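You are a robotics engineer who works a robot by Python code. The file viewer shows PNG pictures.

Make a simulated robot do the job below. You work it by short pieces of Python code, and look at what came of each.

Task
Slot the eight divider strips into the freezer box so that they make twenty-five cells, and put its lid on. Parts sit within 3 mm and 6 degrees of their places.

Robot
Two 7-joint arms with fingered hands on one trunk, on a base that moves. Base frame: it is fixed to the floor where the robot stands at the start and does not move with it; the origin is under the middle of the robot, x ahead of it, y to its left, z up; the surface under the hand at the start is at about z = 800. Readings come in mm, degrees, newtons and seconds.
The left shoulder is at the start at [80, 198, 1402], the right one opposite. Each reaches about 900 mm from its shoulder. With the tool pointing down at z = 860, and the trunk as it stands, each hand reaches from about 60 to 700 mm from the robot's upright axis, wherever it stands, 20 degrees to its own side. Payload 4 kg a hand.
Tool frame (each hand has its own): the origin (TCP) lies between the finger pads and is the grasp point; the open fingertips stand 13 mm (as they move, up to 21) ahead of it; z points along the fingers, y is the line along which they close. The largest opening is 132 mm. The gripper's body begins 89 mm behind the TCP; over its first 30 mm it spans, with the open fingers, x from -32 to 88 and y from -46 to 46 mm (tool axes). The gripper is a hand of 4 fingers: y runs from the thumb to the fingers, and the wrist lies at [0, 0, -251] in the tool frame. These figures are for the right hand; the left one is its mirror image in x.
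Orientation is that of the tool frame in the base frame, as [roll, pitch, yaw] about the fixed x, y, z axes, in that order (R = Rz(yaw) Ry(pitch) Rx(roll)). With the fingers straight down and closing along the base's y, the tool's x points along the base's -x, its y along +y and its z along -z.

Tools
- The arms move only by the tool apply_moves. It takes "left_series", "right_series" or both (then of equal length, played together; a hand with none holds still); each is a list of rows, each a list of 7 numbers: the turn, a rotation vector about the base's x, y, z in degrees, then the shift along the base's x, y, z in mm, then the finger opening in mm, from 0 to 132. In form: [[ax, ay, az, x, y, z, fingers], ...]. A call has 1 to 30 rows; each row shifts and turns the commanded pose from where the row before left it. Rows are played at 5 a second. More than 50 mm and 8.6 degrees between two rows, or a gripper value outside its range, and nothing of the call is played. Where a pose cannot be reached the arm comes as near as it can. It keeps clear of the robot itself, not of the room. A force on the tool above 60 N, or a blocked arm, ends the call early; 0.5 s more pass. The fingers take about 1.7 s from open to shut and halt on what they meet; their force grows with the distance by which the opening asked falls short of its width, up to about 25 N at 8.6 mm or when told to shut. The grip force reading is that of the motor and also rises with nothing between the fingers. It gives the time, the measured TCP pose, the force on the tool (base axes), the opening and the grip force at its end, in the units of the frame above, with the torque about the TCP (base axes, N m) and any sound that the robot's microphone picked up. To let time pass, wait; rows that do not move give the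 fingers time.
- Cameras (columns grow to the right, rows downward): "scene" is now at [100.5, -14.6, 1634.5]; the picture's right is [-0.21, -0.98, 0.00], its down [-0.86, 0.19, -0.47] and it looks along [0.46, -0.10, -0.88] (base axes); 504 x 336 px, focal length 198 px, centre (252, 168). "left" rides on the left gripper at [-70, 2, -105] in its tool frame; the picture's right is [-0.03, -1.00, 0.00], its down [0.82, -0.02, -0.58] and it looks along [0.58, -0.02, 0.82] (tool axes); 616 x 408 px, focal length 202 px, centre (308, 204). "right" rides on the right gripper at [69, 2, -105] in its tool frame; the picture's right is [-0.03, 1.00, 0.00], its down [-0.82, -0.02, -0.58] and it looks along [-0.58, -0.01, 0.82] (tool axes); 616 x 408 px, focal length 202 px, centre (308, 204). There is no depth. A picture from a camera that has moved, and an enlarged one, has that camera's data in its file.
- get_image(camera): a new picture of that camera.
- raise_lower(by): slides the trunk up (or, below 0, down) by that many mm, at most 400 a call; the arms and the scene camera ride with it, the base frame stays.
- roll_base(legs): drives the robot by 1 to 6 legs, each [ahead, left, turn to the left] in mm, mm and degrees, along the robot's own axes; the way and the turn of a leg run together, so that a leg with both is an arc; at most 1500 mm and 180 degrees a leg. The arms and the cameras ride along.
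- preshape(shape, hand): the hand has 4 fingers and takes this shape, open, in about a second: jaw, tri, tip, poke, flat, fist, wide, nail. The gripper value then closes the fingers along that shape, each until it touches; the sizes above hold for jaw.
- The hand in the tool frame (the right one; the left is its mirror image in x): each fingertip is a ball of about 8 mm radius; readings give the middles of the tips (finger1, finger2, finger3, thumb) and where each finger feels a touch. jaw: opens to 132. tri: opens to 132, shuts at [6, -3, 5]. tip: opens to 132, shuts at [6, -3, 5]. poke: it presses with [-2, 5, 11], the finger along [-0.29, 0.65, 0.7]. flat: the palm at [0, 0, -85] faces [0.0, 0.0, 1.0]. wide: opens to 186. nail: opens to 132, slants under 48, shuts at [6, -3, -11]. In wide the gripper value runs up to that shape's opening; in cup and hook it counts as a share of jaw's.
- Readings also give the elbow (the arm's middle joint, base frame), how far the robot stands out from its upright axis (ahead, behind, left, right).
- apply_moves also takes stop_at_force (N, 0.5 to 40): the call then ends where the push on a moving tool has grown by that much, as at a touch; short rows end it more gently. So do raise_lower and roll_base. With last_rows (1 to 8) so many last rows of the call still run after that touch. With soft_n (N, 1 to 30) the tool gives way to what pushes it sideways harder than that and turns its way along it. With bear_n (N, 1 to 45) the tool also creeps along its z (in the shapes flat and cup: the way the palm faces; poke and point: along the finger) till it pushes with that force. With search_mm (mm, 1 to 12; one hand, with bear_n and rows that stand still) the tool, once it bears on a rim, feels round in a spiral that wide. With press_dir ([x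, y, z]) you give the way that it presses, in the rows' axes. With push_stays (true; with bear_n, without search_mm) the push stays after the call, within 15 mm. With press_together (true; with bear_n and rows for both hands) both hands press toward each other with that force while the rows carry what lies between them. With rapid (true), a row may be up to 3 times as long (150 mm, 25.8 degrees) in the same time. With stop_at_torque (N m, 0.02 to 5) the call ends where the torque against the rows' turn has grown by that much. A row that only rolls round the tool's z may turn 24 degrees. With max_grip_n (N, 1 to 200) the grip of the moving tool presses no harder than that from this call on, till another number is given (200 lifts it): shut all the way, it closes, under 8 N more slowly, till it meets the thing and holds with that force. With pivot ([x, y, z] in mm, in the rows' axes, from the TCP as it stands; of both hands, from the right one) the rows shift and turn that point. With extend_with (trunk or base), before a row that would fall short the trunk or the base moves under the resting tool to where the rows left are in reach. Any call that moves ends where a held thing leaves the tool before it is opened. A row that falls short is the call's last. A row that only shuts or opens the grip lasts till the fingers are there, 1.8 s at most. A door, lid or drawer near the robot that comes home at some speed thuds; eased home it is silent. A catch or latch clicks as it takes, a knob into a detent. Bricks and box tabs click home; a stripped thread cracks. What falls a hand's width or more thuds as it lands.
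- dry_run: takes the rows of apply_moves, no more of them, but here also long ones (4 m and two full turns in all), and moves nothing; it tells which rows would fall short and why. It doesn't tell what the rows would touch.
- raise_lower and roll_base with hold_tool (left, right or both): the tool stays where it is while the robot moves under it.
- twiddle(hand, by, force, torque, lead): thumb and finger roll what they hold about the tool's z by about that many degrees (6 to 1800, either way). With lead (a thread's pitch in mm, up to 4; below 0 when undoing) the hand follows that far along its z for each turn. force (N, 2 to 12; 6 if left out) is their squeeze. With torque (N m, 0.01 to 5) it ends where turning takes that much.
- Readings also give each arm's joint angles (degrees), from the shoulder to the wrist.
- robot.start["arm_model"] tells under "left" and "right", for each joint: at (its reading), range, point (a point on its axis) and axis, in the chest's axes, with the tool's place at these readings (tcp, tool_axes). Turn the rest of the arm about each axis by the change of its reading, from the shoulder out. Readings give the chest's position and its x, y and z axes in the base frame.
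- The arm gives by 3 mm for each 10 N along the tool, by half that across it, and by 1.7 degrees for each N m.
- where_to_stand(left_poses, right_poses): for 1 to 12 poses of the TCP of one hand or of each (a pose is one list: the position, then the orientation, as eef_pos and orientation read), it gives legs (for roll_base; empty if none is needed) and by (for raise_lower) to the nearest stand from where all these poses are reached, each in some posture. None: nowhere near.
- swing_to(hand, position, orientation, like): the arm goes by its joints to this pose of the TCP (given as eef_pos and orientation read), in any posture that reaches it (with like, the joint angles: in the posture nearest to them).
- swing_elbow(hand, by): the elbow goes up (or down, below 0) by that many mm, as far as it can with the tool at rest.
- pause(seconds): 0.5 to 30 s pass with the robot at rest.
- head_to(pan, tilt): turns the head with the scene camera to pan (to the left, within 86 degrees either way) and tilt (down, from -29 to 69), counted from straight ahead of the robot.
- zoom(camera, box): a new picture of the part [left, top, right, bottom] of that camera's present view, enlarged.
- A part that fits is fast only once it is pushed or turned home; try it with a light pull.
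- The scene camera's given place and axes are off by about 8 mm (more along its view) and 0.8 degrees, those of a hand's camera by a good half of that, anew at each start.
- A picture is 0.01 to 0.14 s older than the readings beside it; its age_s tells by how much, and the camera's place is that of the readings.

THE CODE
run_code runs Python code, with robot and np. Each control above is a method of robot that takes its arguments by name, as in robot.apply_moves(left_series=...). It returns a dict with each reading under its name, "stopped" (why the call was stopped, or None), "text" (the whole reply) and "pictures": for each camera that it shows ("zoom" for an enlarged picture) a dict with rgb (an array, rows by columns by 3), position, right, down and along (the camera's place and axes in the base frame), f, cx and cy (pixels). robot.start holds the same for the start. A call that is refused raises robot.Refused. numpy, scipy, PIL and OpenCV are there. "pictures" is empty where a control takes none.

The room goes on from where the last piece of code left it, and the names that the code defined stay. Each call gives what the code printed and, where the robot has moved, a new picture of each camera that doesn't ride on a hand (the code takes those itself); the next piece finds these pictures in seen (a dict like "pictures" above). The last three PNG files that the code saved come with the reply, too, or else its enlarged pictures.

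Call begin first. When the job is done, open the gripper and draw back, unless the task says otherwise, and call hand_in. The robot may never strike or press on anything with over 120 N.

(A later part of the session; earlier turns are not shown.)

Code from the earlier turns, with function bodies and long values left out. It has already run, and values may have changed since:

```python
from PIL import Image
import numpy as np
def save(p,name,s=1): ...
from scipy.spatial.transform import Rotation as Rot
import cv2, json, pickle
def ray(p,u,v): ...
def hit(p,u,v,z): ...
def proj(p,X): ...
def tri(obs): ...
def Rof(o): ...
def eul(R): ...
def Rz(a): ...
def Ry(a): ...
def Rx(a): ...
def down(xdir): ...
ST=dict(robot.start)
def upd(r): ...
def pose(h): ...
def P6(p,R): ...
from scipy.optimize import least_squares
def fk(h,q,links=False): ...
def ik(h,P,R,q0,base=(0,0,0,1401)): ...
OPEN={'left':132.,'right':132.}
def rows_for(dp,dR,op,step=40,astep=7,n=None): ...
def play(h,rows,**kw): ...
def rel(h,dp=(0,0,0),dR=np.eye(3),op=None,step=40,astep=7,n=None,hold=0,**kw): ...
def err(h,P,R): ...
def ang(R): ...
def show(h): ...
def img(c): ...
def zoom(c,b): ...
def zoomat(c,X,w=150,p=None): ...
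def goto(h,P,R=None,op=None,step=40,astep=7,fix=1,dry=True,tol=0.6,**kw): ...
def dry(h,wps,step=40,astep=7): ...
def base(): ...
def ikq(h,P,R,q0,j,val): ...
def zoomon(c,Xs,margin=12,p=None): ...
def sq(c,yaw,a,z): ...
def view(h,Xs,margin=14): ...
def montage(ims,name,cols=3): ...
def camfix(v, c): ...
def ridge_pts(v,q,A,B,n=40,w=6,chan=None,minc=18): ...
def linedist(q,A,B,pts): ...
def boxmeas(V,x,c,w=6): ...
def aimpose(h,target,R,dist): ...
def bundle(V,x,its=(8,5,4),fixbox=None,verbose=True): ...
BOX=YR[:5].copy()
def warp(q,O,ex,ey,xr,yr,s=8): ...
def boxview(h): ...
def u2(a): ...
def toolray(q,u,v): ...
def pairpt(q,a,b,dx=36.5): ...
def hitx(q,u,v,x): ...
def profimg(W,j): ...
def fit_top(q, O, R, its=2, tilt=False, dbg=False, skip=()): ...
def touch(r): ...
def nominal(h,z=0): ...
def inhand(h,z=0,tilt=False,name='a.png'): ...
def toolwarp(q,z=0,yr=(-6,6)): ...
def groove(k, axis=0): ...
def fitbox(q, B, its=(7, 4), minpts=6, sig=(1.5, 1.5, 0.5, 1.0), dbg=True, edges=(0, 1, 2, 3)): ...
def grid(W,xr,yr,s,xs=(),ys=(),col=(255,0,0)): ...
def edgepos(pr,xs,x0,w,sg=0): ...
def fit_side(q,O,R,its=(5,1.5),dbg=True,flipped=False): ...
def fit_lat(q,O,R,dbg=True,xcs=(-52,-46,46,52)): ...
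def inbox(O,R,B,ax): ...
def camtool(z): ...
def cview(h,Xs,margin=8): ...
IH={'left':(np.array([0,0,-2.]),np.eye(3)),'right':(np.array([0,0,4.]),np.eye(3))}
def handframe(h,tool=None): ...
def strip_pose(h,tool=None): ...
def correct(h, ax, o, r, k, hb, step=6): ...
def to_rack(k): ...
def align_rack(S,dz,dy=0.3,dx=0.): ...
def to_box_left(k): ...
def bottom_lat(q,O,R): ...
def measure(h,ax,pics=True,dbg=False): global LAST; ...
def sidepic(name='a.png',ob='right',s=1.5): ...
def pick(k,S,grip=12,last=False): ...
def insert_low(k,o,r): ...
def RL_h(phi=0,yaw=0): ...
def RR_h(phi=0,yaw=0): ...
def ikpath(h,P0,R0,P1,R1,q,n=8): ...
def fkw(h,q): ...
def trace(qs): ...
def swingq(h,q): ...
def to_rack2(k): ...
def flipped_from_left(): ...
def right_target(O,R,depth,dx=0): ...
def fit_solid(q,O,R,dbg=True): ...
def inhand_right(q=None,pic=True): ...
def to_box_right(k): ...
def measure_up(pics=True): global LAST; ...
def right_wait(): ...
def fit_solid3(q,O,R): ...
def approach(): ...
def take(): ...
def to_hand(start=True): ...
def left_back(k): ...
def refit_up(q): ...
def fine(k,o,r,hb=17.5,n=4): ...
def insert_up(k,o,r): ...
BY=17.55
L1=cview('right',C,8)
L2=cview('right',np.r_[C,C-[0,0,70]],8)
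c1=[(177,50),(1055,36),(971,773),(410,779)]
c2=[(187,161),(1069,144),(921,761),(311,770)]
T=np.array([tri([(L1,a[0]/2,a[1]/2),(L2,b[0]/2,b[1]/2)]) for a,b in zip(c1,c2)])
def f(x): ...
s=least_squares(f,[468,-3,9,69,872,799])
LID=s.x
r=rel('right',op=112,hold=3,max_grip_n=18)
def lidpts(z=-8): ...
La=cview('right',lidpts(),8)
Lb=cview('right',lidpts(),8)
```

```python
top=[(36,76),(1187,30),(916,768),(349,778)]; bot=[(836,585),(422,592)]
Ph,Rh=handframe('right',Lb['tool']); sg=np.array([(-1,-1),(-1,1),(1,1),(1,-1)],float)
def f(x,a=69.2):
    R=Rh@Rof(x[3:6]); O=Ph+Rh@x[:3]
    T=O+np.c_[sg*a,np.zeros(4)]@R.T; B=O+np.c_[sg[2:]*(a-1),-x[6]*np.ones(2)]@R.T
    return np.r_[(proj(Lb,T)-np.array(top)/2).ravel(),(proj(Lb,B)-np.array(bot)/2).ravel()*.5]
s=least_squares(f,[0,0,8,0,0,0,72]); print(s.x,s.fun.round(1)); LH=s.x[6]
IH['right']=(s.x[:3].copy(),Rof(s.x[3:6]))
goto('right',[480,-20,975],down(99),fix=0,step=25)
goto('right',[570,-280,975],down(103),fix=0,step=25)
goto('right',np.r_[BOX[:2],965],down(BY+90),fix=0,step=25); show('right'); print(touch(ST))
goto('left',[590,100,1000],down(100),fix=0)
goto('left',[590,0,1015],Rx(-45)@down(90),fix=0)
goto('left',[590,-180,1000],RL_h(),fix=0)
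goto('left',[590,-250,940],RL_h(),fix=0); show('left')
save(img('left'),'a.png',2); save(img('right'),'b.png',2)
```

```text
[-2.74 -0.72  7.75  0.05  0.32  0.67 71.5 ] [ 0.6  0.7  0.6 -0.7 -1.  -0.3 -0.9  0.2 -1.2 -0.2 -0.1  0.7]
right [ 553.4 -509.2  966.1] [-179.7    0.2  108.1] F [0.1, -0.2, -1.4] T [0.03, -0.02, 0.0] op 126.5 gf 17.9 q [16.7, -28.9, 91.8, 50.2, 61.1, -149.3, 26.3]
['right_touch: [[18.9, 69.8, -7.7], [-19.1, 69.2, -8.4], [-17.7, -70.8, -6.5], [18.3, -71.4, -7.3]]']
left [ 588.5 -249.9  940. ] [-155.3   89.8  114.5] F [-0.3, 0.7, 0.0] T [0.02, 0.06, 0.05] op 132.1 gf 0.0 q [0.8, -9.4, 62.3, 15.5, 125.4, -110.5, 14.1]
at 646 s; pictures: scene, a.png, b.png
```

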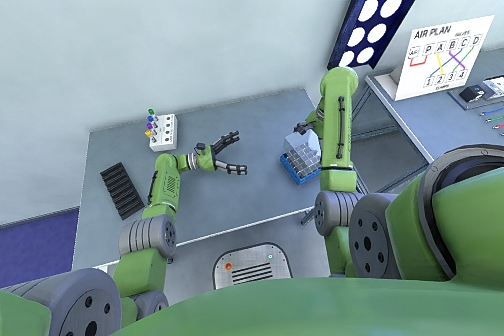

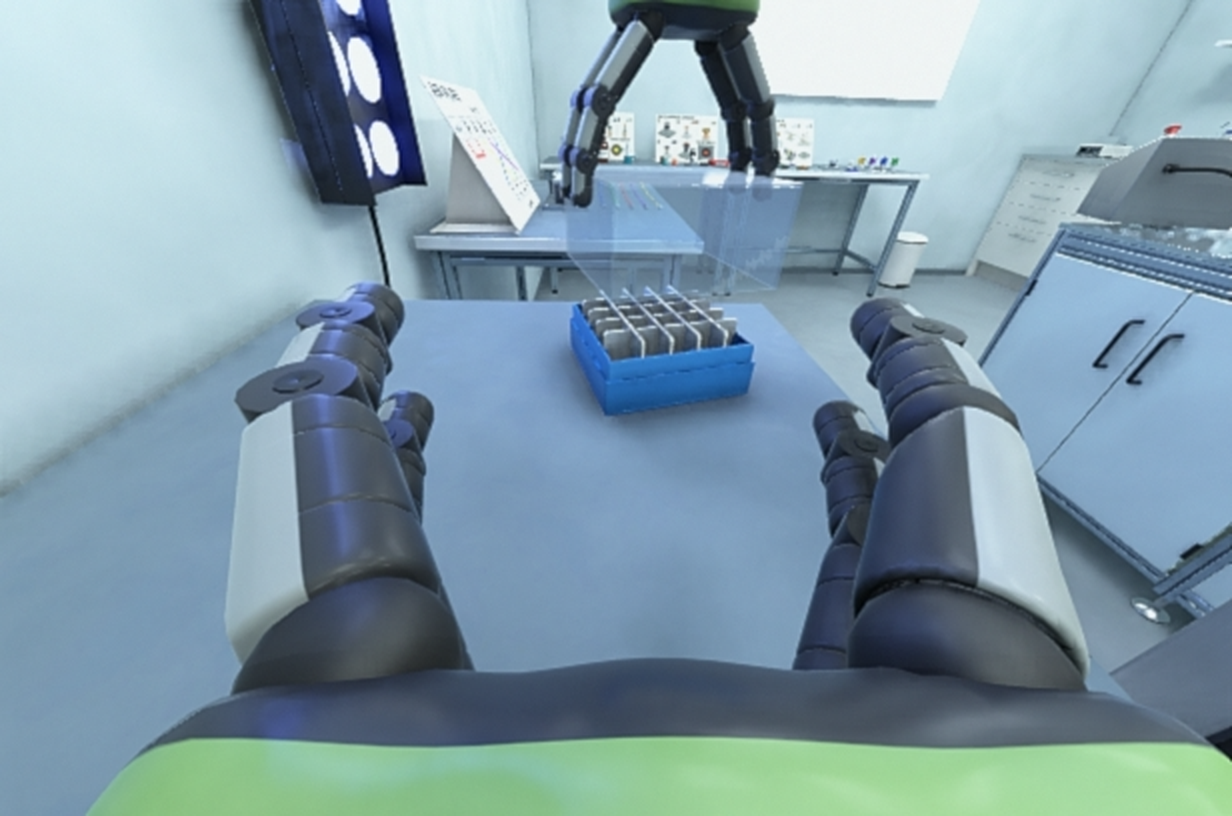

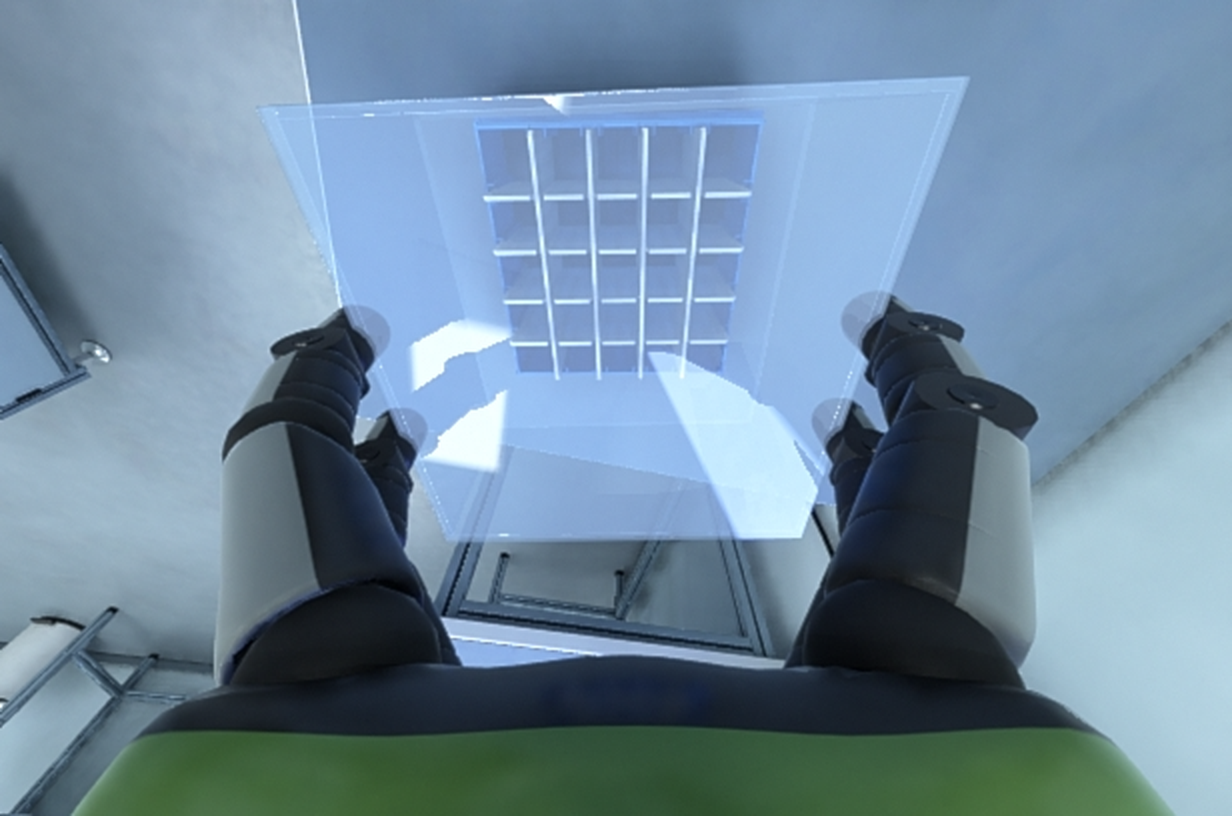

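```python
def fitgrid(q,B):
    y=np.array(B,float).copy(); ks=(-37.5,-12.5,12.5,37.5)
    def lines(y):
        c=np.r_[y[:2],y[4]+13.2]; t=u2(y[2]); n=u2(y[2]+90)
        return [(c+k*n-58*t,c+k*n+58*t) for k in ks]+[(c+k*t-58*n,c+k*t+58*n) for k in ks]
    for w in(7,4):
        M=[]
        for i,(A,B_) in enumerate(lines(y)):
            o=[a for a in ridge_pts(q,q,A,B_,n=50,w=w,chan=lambda im:im[...,0],minc=12) if a[1]<7.5]
            if len(o)>8: M.append((i,np.array([a[0] for a in o])))
        def f(p):
            yy=y.copy(); yy[[0,1,2,4]]=p; L=lines(yy); out=[]
            for i,pts in M: out+=list(linedist(q,*L[i],pts)/.7)
            return np.r_[out,(p-np.array(B)[[0,1,2,4]])/np.array([2,2,.7,.3])]
        s=least_squares(f,y[[0,1,2,4]],loss='soft_l1'); y[[0,1,2,4]]=s.x
    L=lines(y); print(' grid',y,[(i,len(p),round(float(np.median(linedist(q,*L[i],p))),1)) for i,p in M]); return y
def draw(q,segs,col=(255,0,0),s=2,I=None):
    if I is None: I=np.array(Image.fromarray(q['rgb'].astype('uint8')).resize((q['rgb'].shape[1]*s,q['rgb'].shape[0]*s),Image.LANCZOS))
    for A,B_ in segs:
        a,b=proj(q,[A,B_])*s-.5; cv2.line(I,tuple(int(round(v)) for v in a),tuple(int(round(v)) for v in b),col,1)
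    return I
def lidsegs(O,R,a=69.2):
    segs=[]
    for z in(0,-LH):
        C=O+np.c_[sg*a,z*np.ones(4)]@R.T
        for i in range(4):
            d=C[(i+1)%4]-C[i]; segs+=[(C[i]+d*.04,C[i]+d*.16),(C[i]+d*.84,C[i]+d*.96)]
    return segs
def measure_lid():
    q=cview('right',sq(BOX[:2],BY,74,862),6); Bl=fitgrid(q,BOX)
    O,R=strip_pose('right',q['tool']); o,r=inbox(O,R,Bl,-90); print(' lid top',o,'bottom',o-LH*r[:,2],eul(r))
    C=sq(Bl[:2],Bl[2],64.5,Bl[4]); I=draw(q,lidsegs(O,R)); I=draw(q,[(C[i],C[i]*.85+C[(i+1)%4]*.15) for i in range(4)],(0,200,0),I=I); Image.fromarray(I).save('a.png')
    qs=cview('left',np.r_[sq(BOX[:2],BY,72,825),sq(BOX[:2],BY,72,880)],2); Bs=fitbox(qs,BOX)
    Rs=Rz(Bs[2]-90); Image.fromarray(draw(qs,lidsegs(np.r_[Bs[:2],Bs[4]]+Rs@o,Rs@r))).save('b.png')
    global LAST; LAST=dict(q=q,qs=qs,Bl=Bl,Bs=Bs); return o,r
def correct_lid(o,r,hb,g=1.):
    Rb=Rz(BOX[2]-90); dR=Rot.from_rotvec(Rb@Rot.from_matrix(r.T).as_rotvec()*g).as_matrix()
    b=o-LH*r[:,2]; dp=Rb@(np.array([0,0,hb])-b)*np.array([g,g,1]); arm=np.array([0,0,-64.])
    rel('right',dp+arm-dR@arm,dR,step=6,hold=2)
o,r=measure_lid(); correct_lid(o,r,19); o,r=measure_lid(); show('right')
```

```text
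grid [ 551.79 -507.92   17.61   64.52  847.43] [(0, 40, -0.1), (1, 41, 0.2), (2, 40, -0.5), (3, 40, 0.4), (4, 50, -0.4), (5, 50, 0.4), (6, 50, 0.1), (7, 50, -0.1)]
 lid top [ -1.15   0.1  123.92] bottom [-1.56 -0.25 52.42] [-0.27  0.33  1.  ]
 box left [ 551.43 -507.66   17.3    64.52  849.58] [(0, 37, 0.03), (1, 8, -0.06), (3, 52, -0.02)]
 grid [ 551.09 -507.9    17.62   64.52  848.4 ] [(0, 40, -0.1), (1, 41, 0.2), (2, 40, -0.5), (3, 40, 0.3), (4, 50, -0.4), (5, 50, 0.3), (6, 50, 0.1), (7, 50, -0.0)]
 lid top [ 0.33  0.77 90.48] bottom [ 0.21  1.11 18.98] [ 0.28  0.1  -0.  ]
 box left [ 551.88 -508.01   17.35   64.52  849.12] [(0, 19, -0.1), (1, 9, -0.0), (3, 33, -0.01)]
right [ 553.9 -510.8  931. ] [179.7   0.3 107. ] F [0.3, 0.3, -1.1] T [-0.04, 0.01, 0.0] op 126.6 gf 17.9 q [16.9, -27.9, 82.7, 55.3, 54.8, -141.3, 20.8]
at 647 s; pictures: scene, a.png, b.png
```

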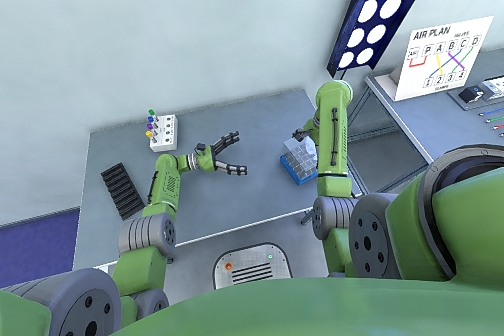

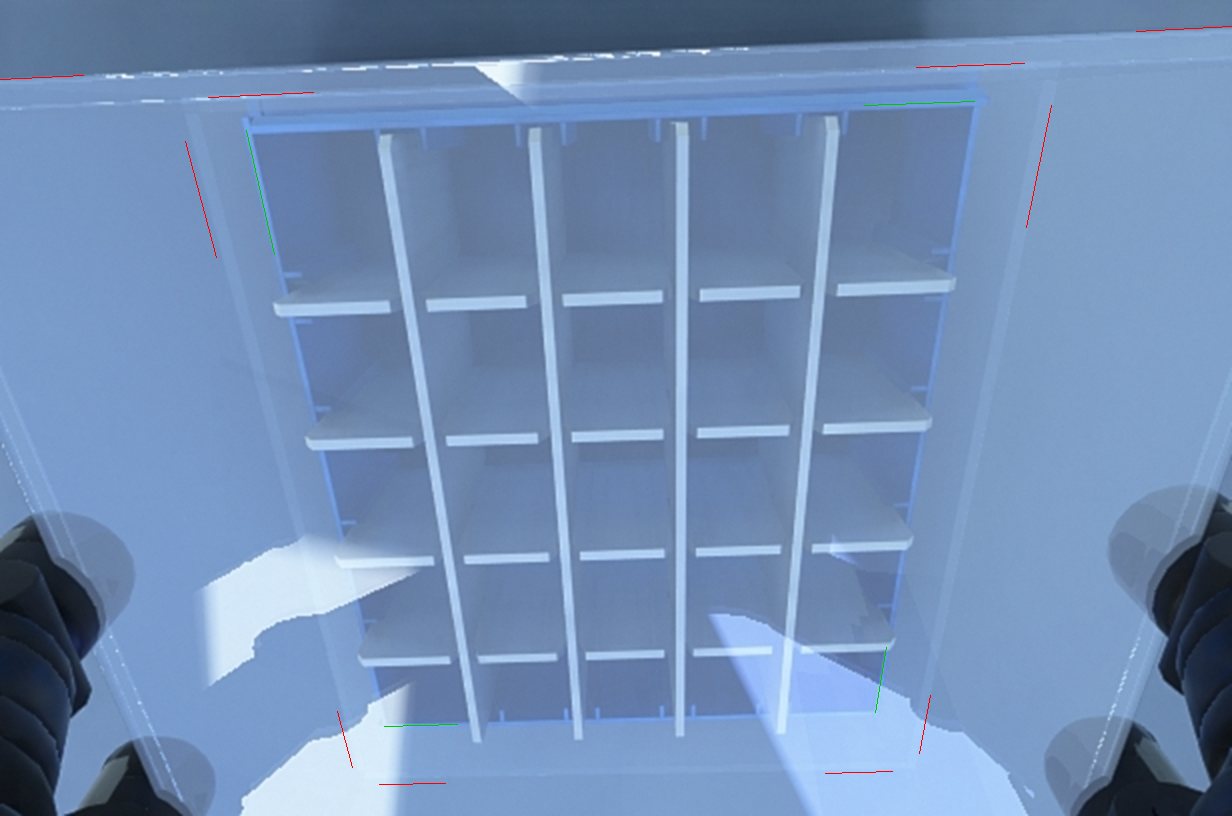

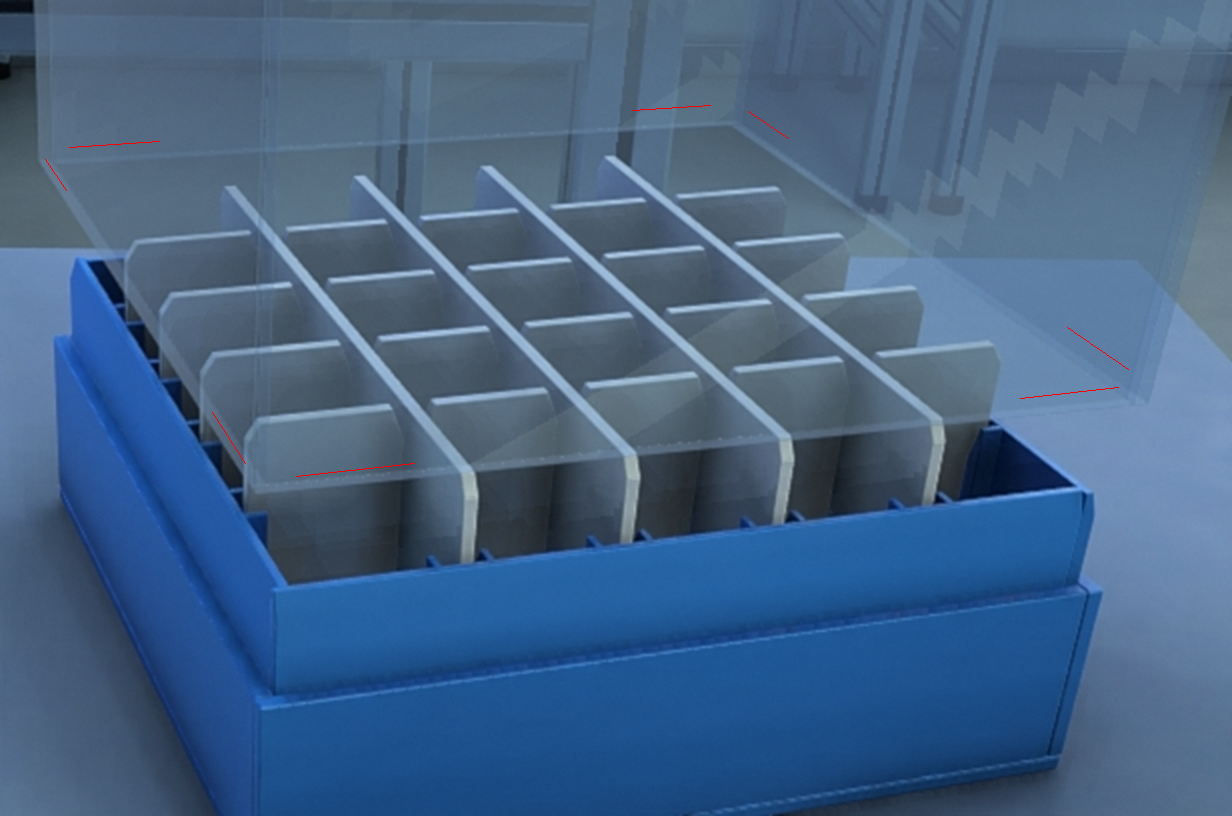

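```python
LH=73.3
o=o+np.array([0,0,0]); correct_lid(o,r,16,g=.7)
r_=rel('right',[0,0,-13],n=16,stop_at_force=2.5,hold=1); show('right')
o,r=measure_lid()
```

```text
right [ 553.  -510.8  916.3] [179.7   0.3 106.9] F [-0.6, 0.2, -2.1] T [0.0, 0.02, 0.03] op 126.6 gf 18.3 q [16.9, -27.8, 79.9, 56.5, 52.8, -138.5, 18.8]
 grid [ 551.14 -508.56   17.53   64.52  848.71] [(0, 40, -0.1), (1, 39, 0.3), (2, 40, -0.6), (3, 39, 0.3), (4, 50, -0.4), (5, 50, 0.4), (6, 50, 0.1), (7, 50, 0.0)]
 lid top [-0.6  -0.01 75.51] bottom [-0.69  0.27  2.21] [ 0.22  0.07 -0.01]
 box left [ 552.05 -507.96   17.53   64.52  849.24] [(0, 11, 0.02)]
at 652 s; pictures: scene, a.png, b.png
```

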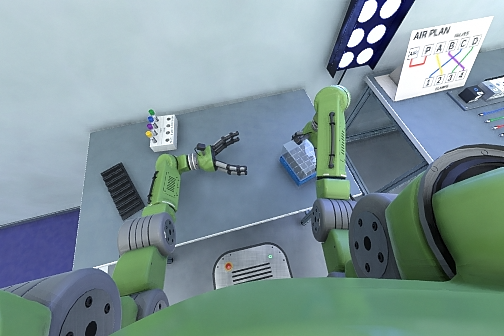

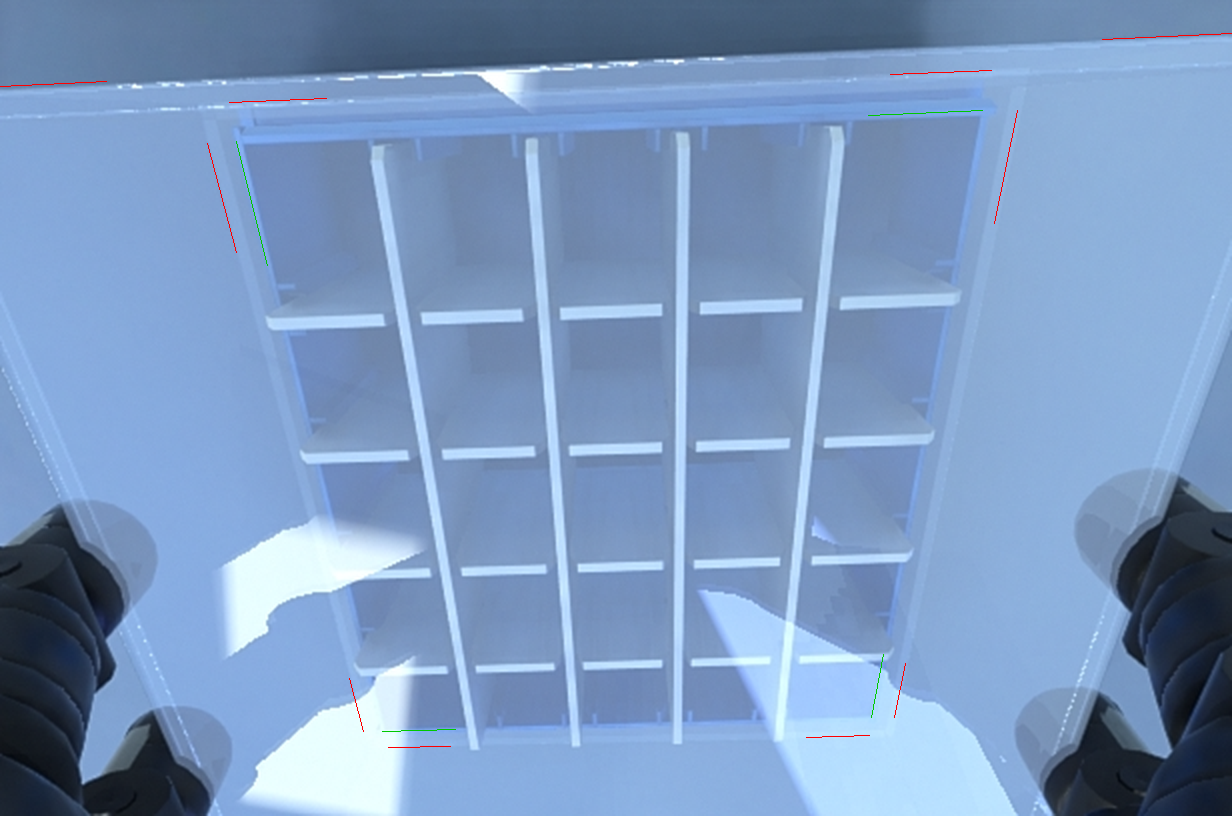

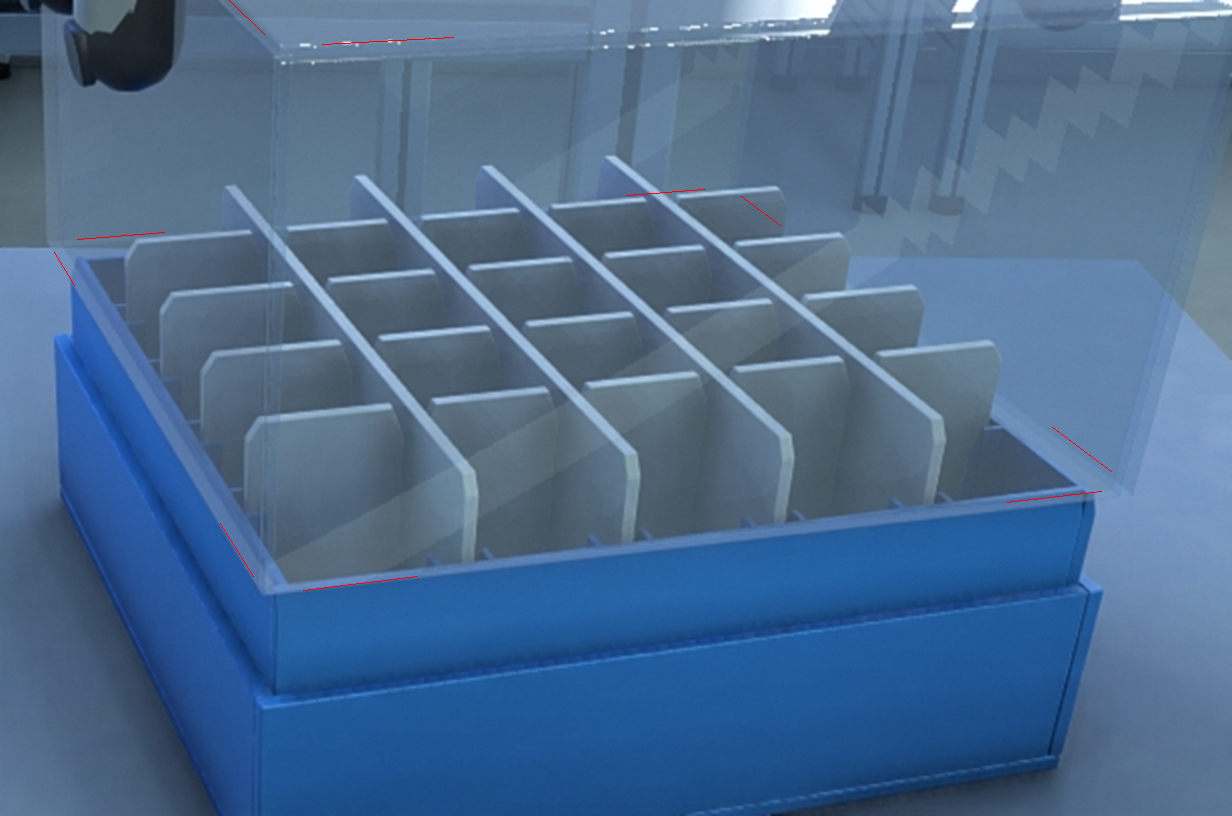

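```python
rel('right',u2(BY-90)*0.4,n=1,hold=1)
r_=rel('right',[0,0,-23],n=30,stop_at_force=6); show('right'); print(r_['text'][-400:]); print(touch(r_))
o,r=measure_lid()
qs=cview('left',np.r_[sq(BOX[:2],BY,72,800),sq(BOX[:2],BY,72,910)],2); save(qs,'b.png',2)
```

```text
STOPPED: stopped in row 26 (right hand): the force on the tool changed by as much as was asked; the commanded pose now lies on the row's line, as far along as the tool got
right [ 552.8 -510.8  898.5] [-179.6    0.5  106.9] F [0.8, 1.1, 0.6] T [-0.08, 0.11, 0.0] op 126.6 gf 17.9 q [16.7, -26.6, 76.8, 56.5, 50.3, -135.7, 16.9]
ng: [106.0, -200.7, -0.3]
stands out: [564.0, 275.0, 275.0, 367.0]
chest position: [111.1, -201.4, 1328.3]
chest axes: [[1.0, -0.0034, -0.0018], [0.0034, 1.0, 0.0002], [0.0018, -0.0002, 1.0]]
head pan, tilt: [-12.2, 62.1]
stops so far: 4
stopped in row 26 (right hand): the force on the tool changed by as much as was asked; the commanded pose now lies on the row's line, as far along as the tool got
['right_touch: [[17.6, 68.9, -8.3], [-18.1, 69.1, -8.1], [-17.7, -70.0, -7.4], [18.8, -70.1, -6.8]]']
 grid [ 549.9  -507.68   17.63   64.52  848.05] [(0, 40, -0.1), (1, 43, 0.3), (2, 40, -0.6), (3, 39, 0.4), (4, 50, -0.4), (5, 50, 0.4), (6, 50, 0.1), (7, 50, 0.0)]
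 lid top [ 0.05  0.02 58.23] bottom [  0.2   -0.52 -15.07] [-0.43 -0.12 -0.07]
 box left [ 552.01 -507.83   17.52   64.52  849.13] [(0, 9, 0.01)]
at 658 s; pictures: scene, a.png, b.png
```

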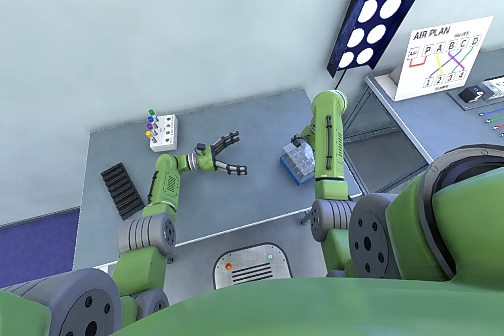

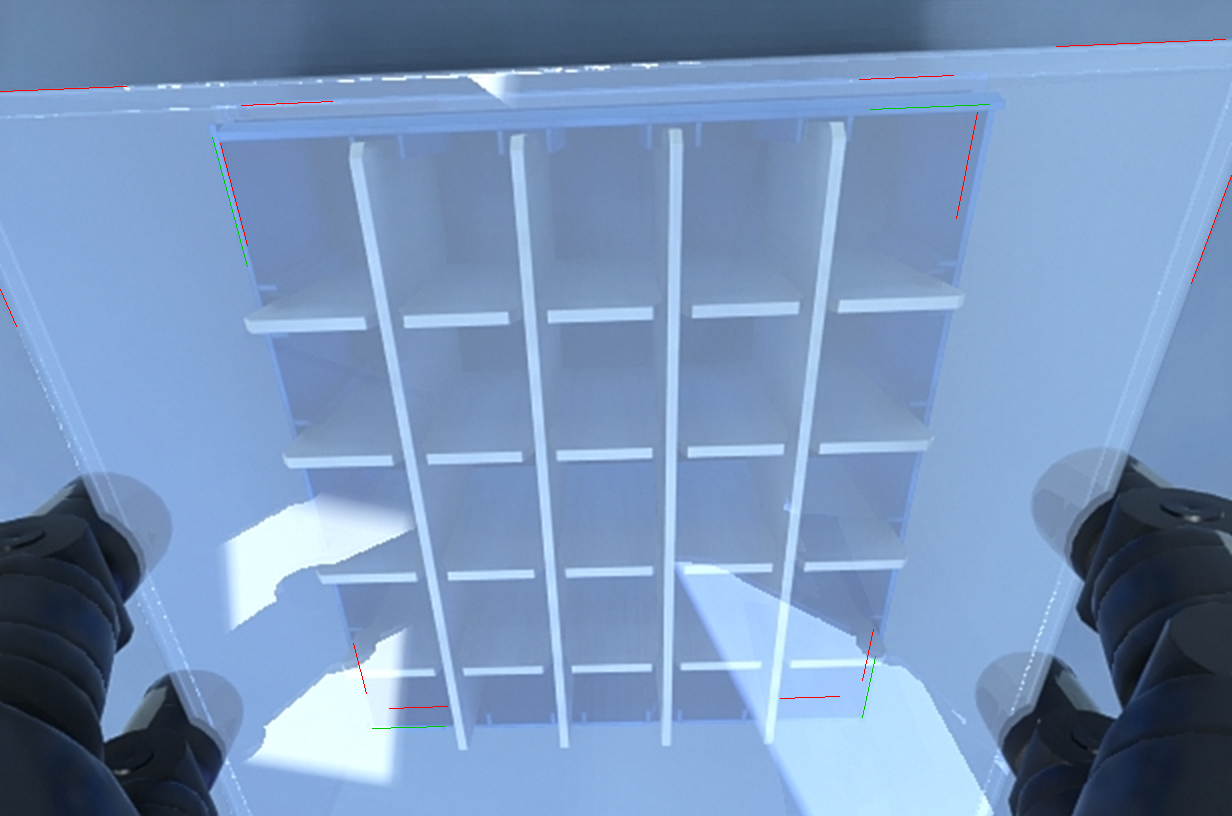

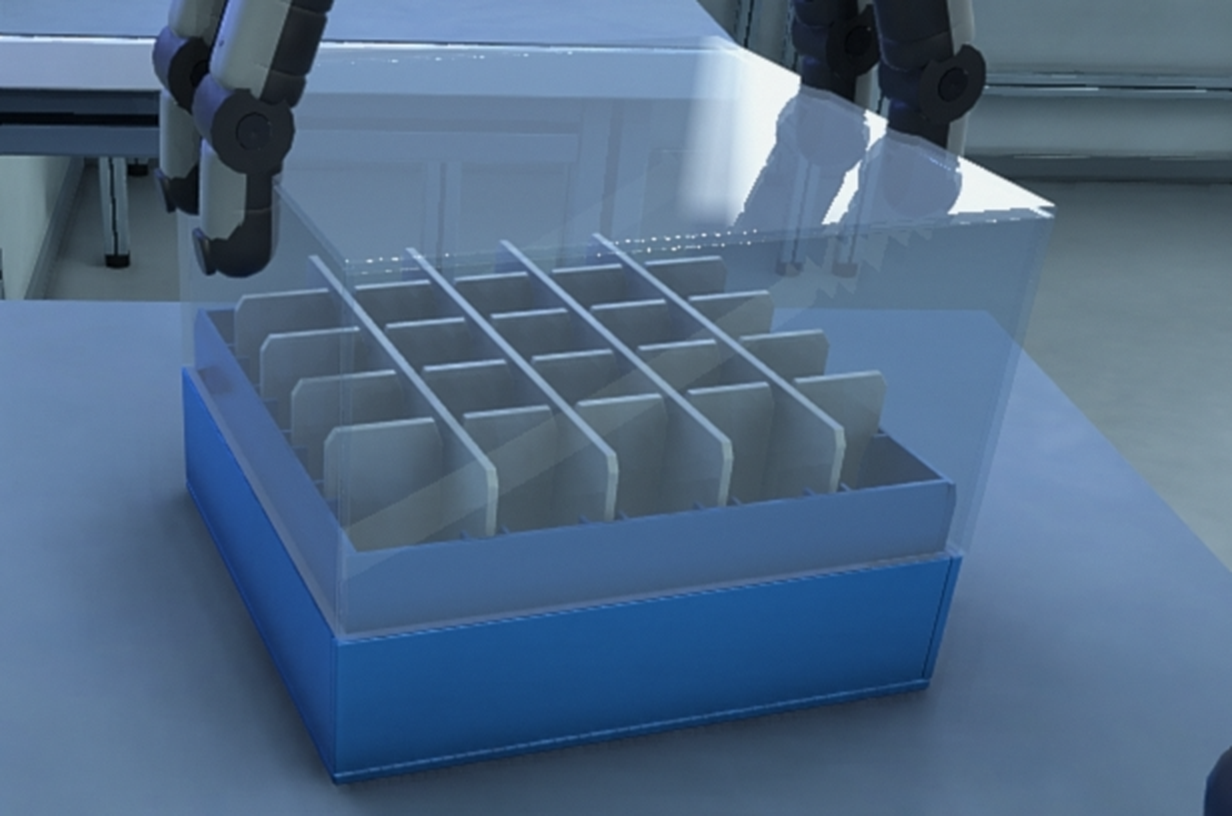

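```python
def ledge(name):
    Bs=BOX; c=np.r_[Bs[:2],Bs[4]-17.3]; ims=[]
    for P in (sq(Bs[:2],BY,69,832)[i] for i in (0,1,3)):
        q=cview('left',[P],3); ims.append(q['rgb'])
    ims.append(zoomat('scene',c+[0,0,15],84)['rgb']); ims[-1]=cv2.resize(ims[-1].astype('uint8'),(616,408)); montage(ims,name,2)
rel('right',op=165,hold=5); rel('right',[0,0,50],n=6,hold=1); show('right'); ledge('a.png')
upd(robot.preshape(shape='jaw',hand='right')); OPEN['right']=132.
rel('right',op=20,hold=9); show('right')
goto('right',np.r_[BOX[:2],928],down(BY+90),fix=1)
r_=rel('right',[0,0,-14],n=20,stop_at_force=3); show('right'); print(touch(r_)); z0=pose('right')[0][2]
r_=upd(robot.apply_moves(right_series=[[0,0,0,0,0,0,20]]*12,bear_n=20)); show('right'); print(r_['stopped'],[l for l in r_['text'].split('\n') if 'sound' in l or 'click' in l or 'mean' in l]); ledge('b.png')
rel('right',[0,0,40],n=8,hold=1); show('right'); ledge('c.png')
```

```text
right [ 551.5 -509.5  949.6] [-179.8    0.4  106.9] F [-0.1, 0.2, 0.1] T [-0.01, -0.01, -0.01] op 167.1 gf 0.1 q [16.6, -29.3, 86.8, 53.0, 55.6, -142.8, 22.1]
right [ 551.8 -509.6  949.6] [-179.8    0.4  106.9] F [-0.8, -0.7, 0.4] T [0.0, -0.01, 0.02] op 20.1 gf 0.0 q [16.6, -29.2, 86.8, 52.9, 55.6, -142.8, 22.1]
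STOPPED: stopped in row 11 (right hand): the force on the tool changed by as much as was asked; the commanded pose now lies on the row's line, as far along as the tool got
right [ 554.  -507.4  922.2] [179.7   0.1 107.4] F [0.8, 0.1, 0.0] T [0.01, 0.02, 0.0] op 20.3 gf 0.1 q [16.5, -28.3, 80.9, 55.4, 52.1, -137.3, 17.8]
[]
right [ 554.  -507.4  921.7] [179.8   0.2 107.5] F [-3.3, 0.4, 20.1] T [0.11, 0.41, 0.07] op 19.5 gf 0.0 q [16.5, -27.4, 80.4, 54.6, 51.8, -137.1, 17.5]
None ['left_mean force: [0.06, -0.02, -0.12]', 'right_mean force: [-3.01, 0.19, 18.17]']
right [ 552.3 -507.2  952.2] [179.6   0.1 107.4] F [0.1, -0.6, 0.3] T [0.01, -0.02, -0.01] op 20.2 gf 0.0 q [16.6, -29.7, 87.5, 52.6, 55.6, -142.1, 21.3]
at 675 s; pictures: scene, a.png, b.png, c.png
```

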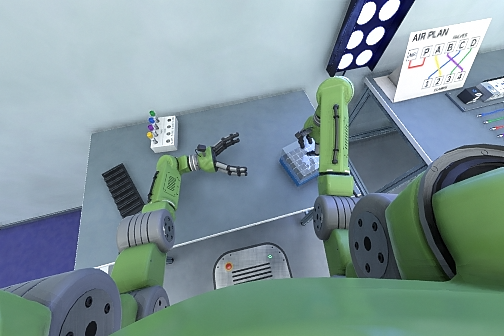

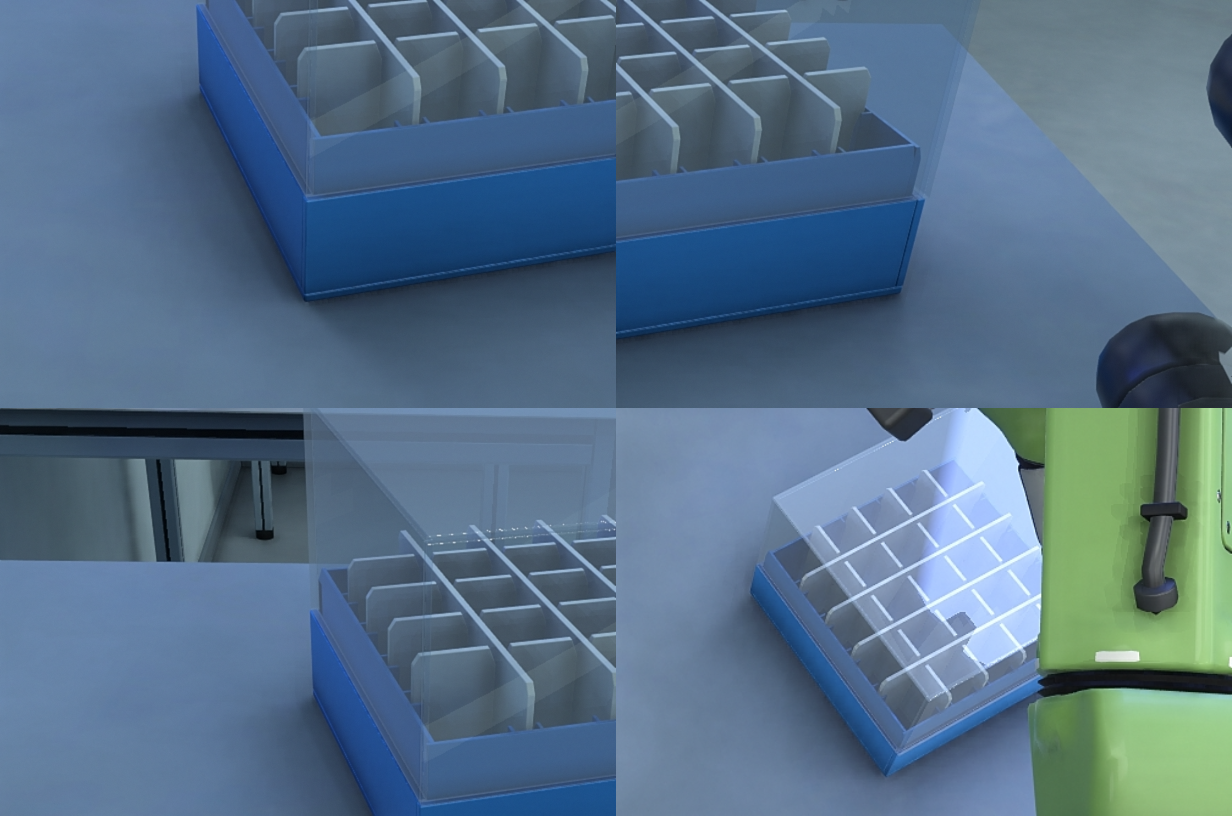

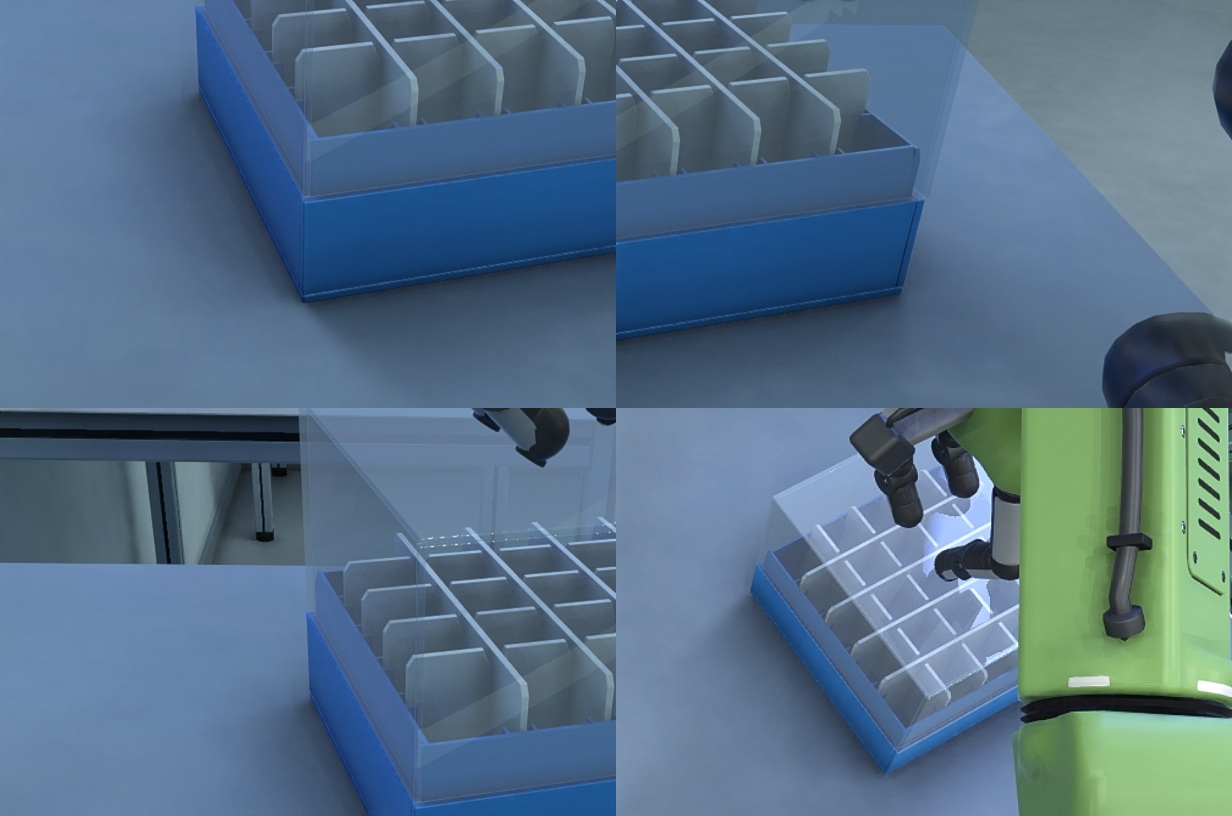

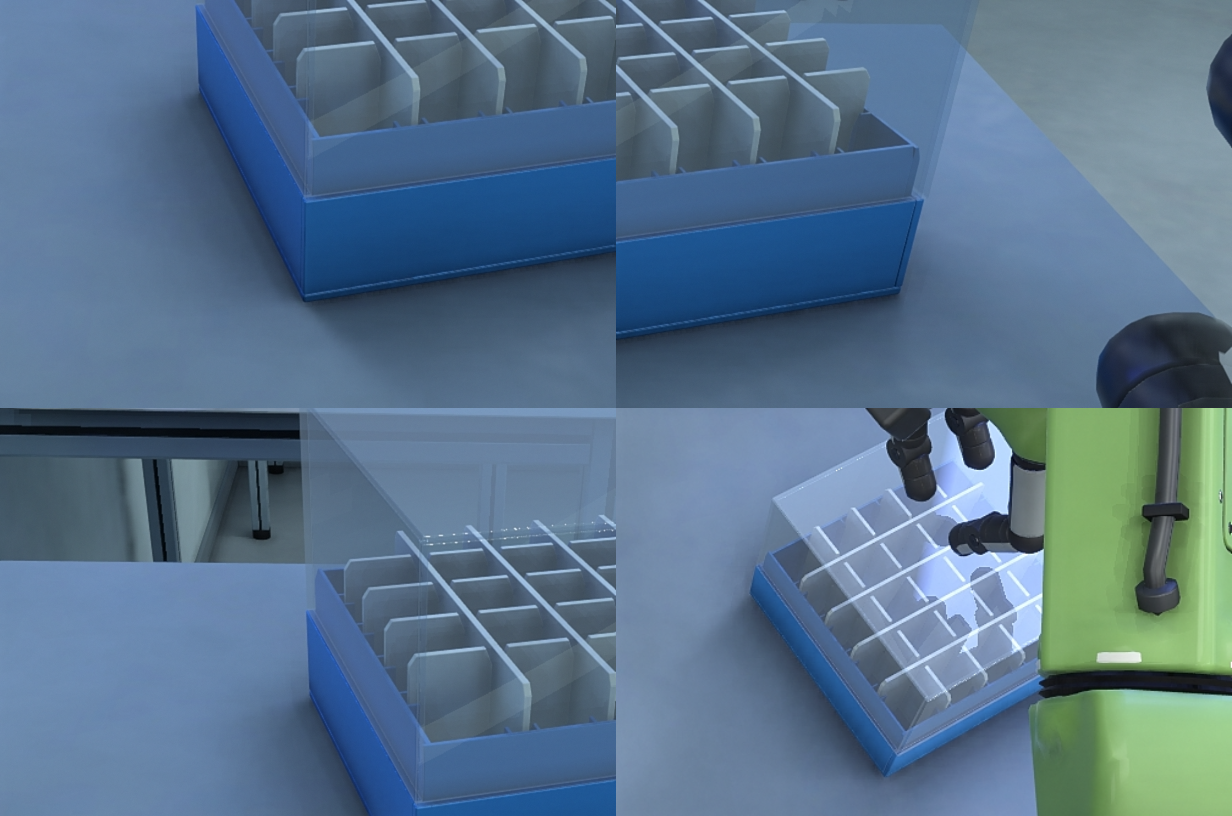

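```python
goto('right',[590,-640,990],down(107),fix=0,op=100); rel('right',op=132,hold=4)
goto('left',[590,-375,915],RL_h(),fix=0); show('left')
C=sq(BOX[:2],BY,69,832)
q=cview('left',[C[0]],3); save(q,'a.png',2); q=cview('left',[C[1]],3); save(q,'b.png',2)
q=cview('left',np.r_[sq(BOX[:2],BY,72,800),sq(BOX[:2],BY,72,910)],2); save(q,'c.png',2)
```

```text
left [ 592.3 -374.9  914.4] [-114.2   89.9  155.7] F [-0.9, -0.8, -0.7] T [0.0, 0.0, 0.03] op 132.1 gf 0.0 q [-16.5, 1.1, 52.2, 11.0, 123.7, -89.3, -0.4]
at 680 s; pictures: scene, a.png, b.png, c.png
```

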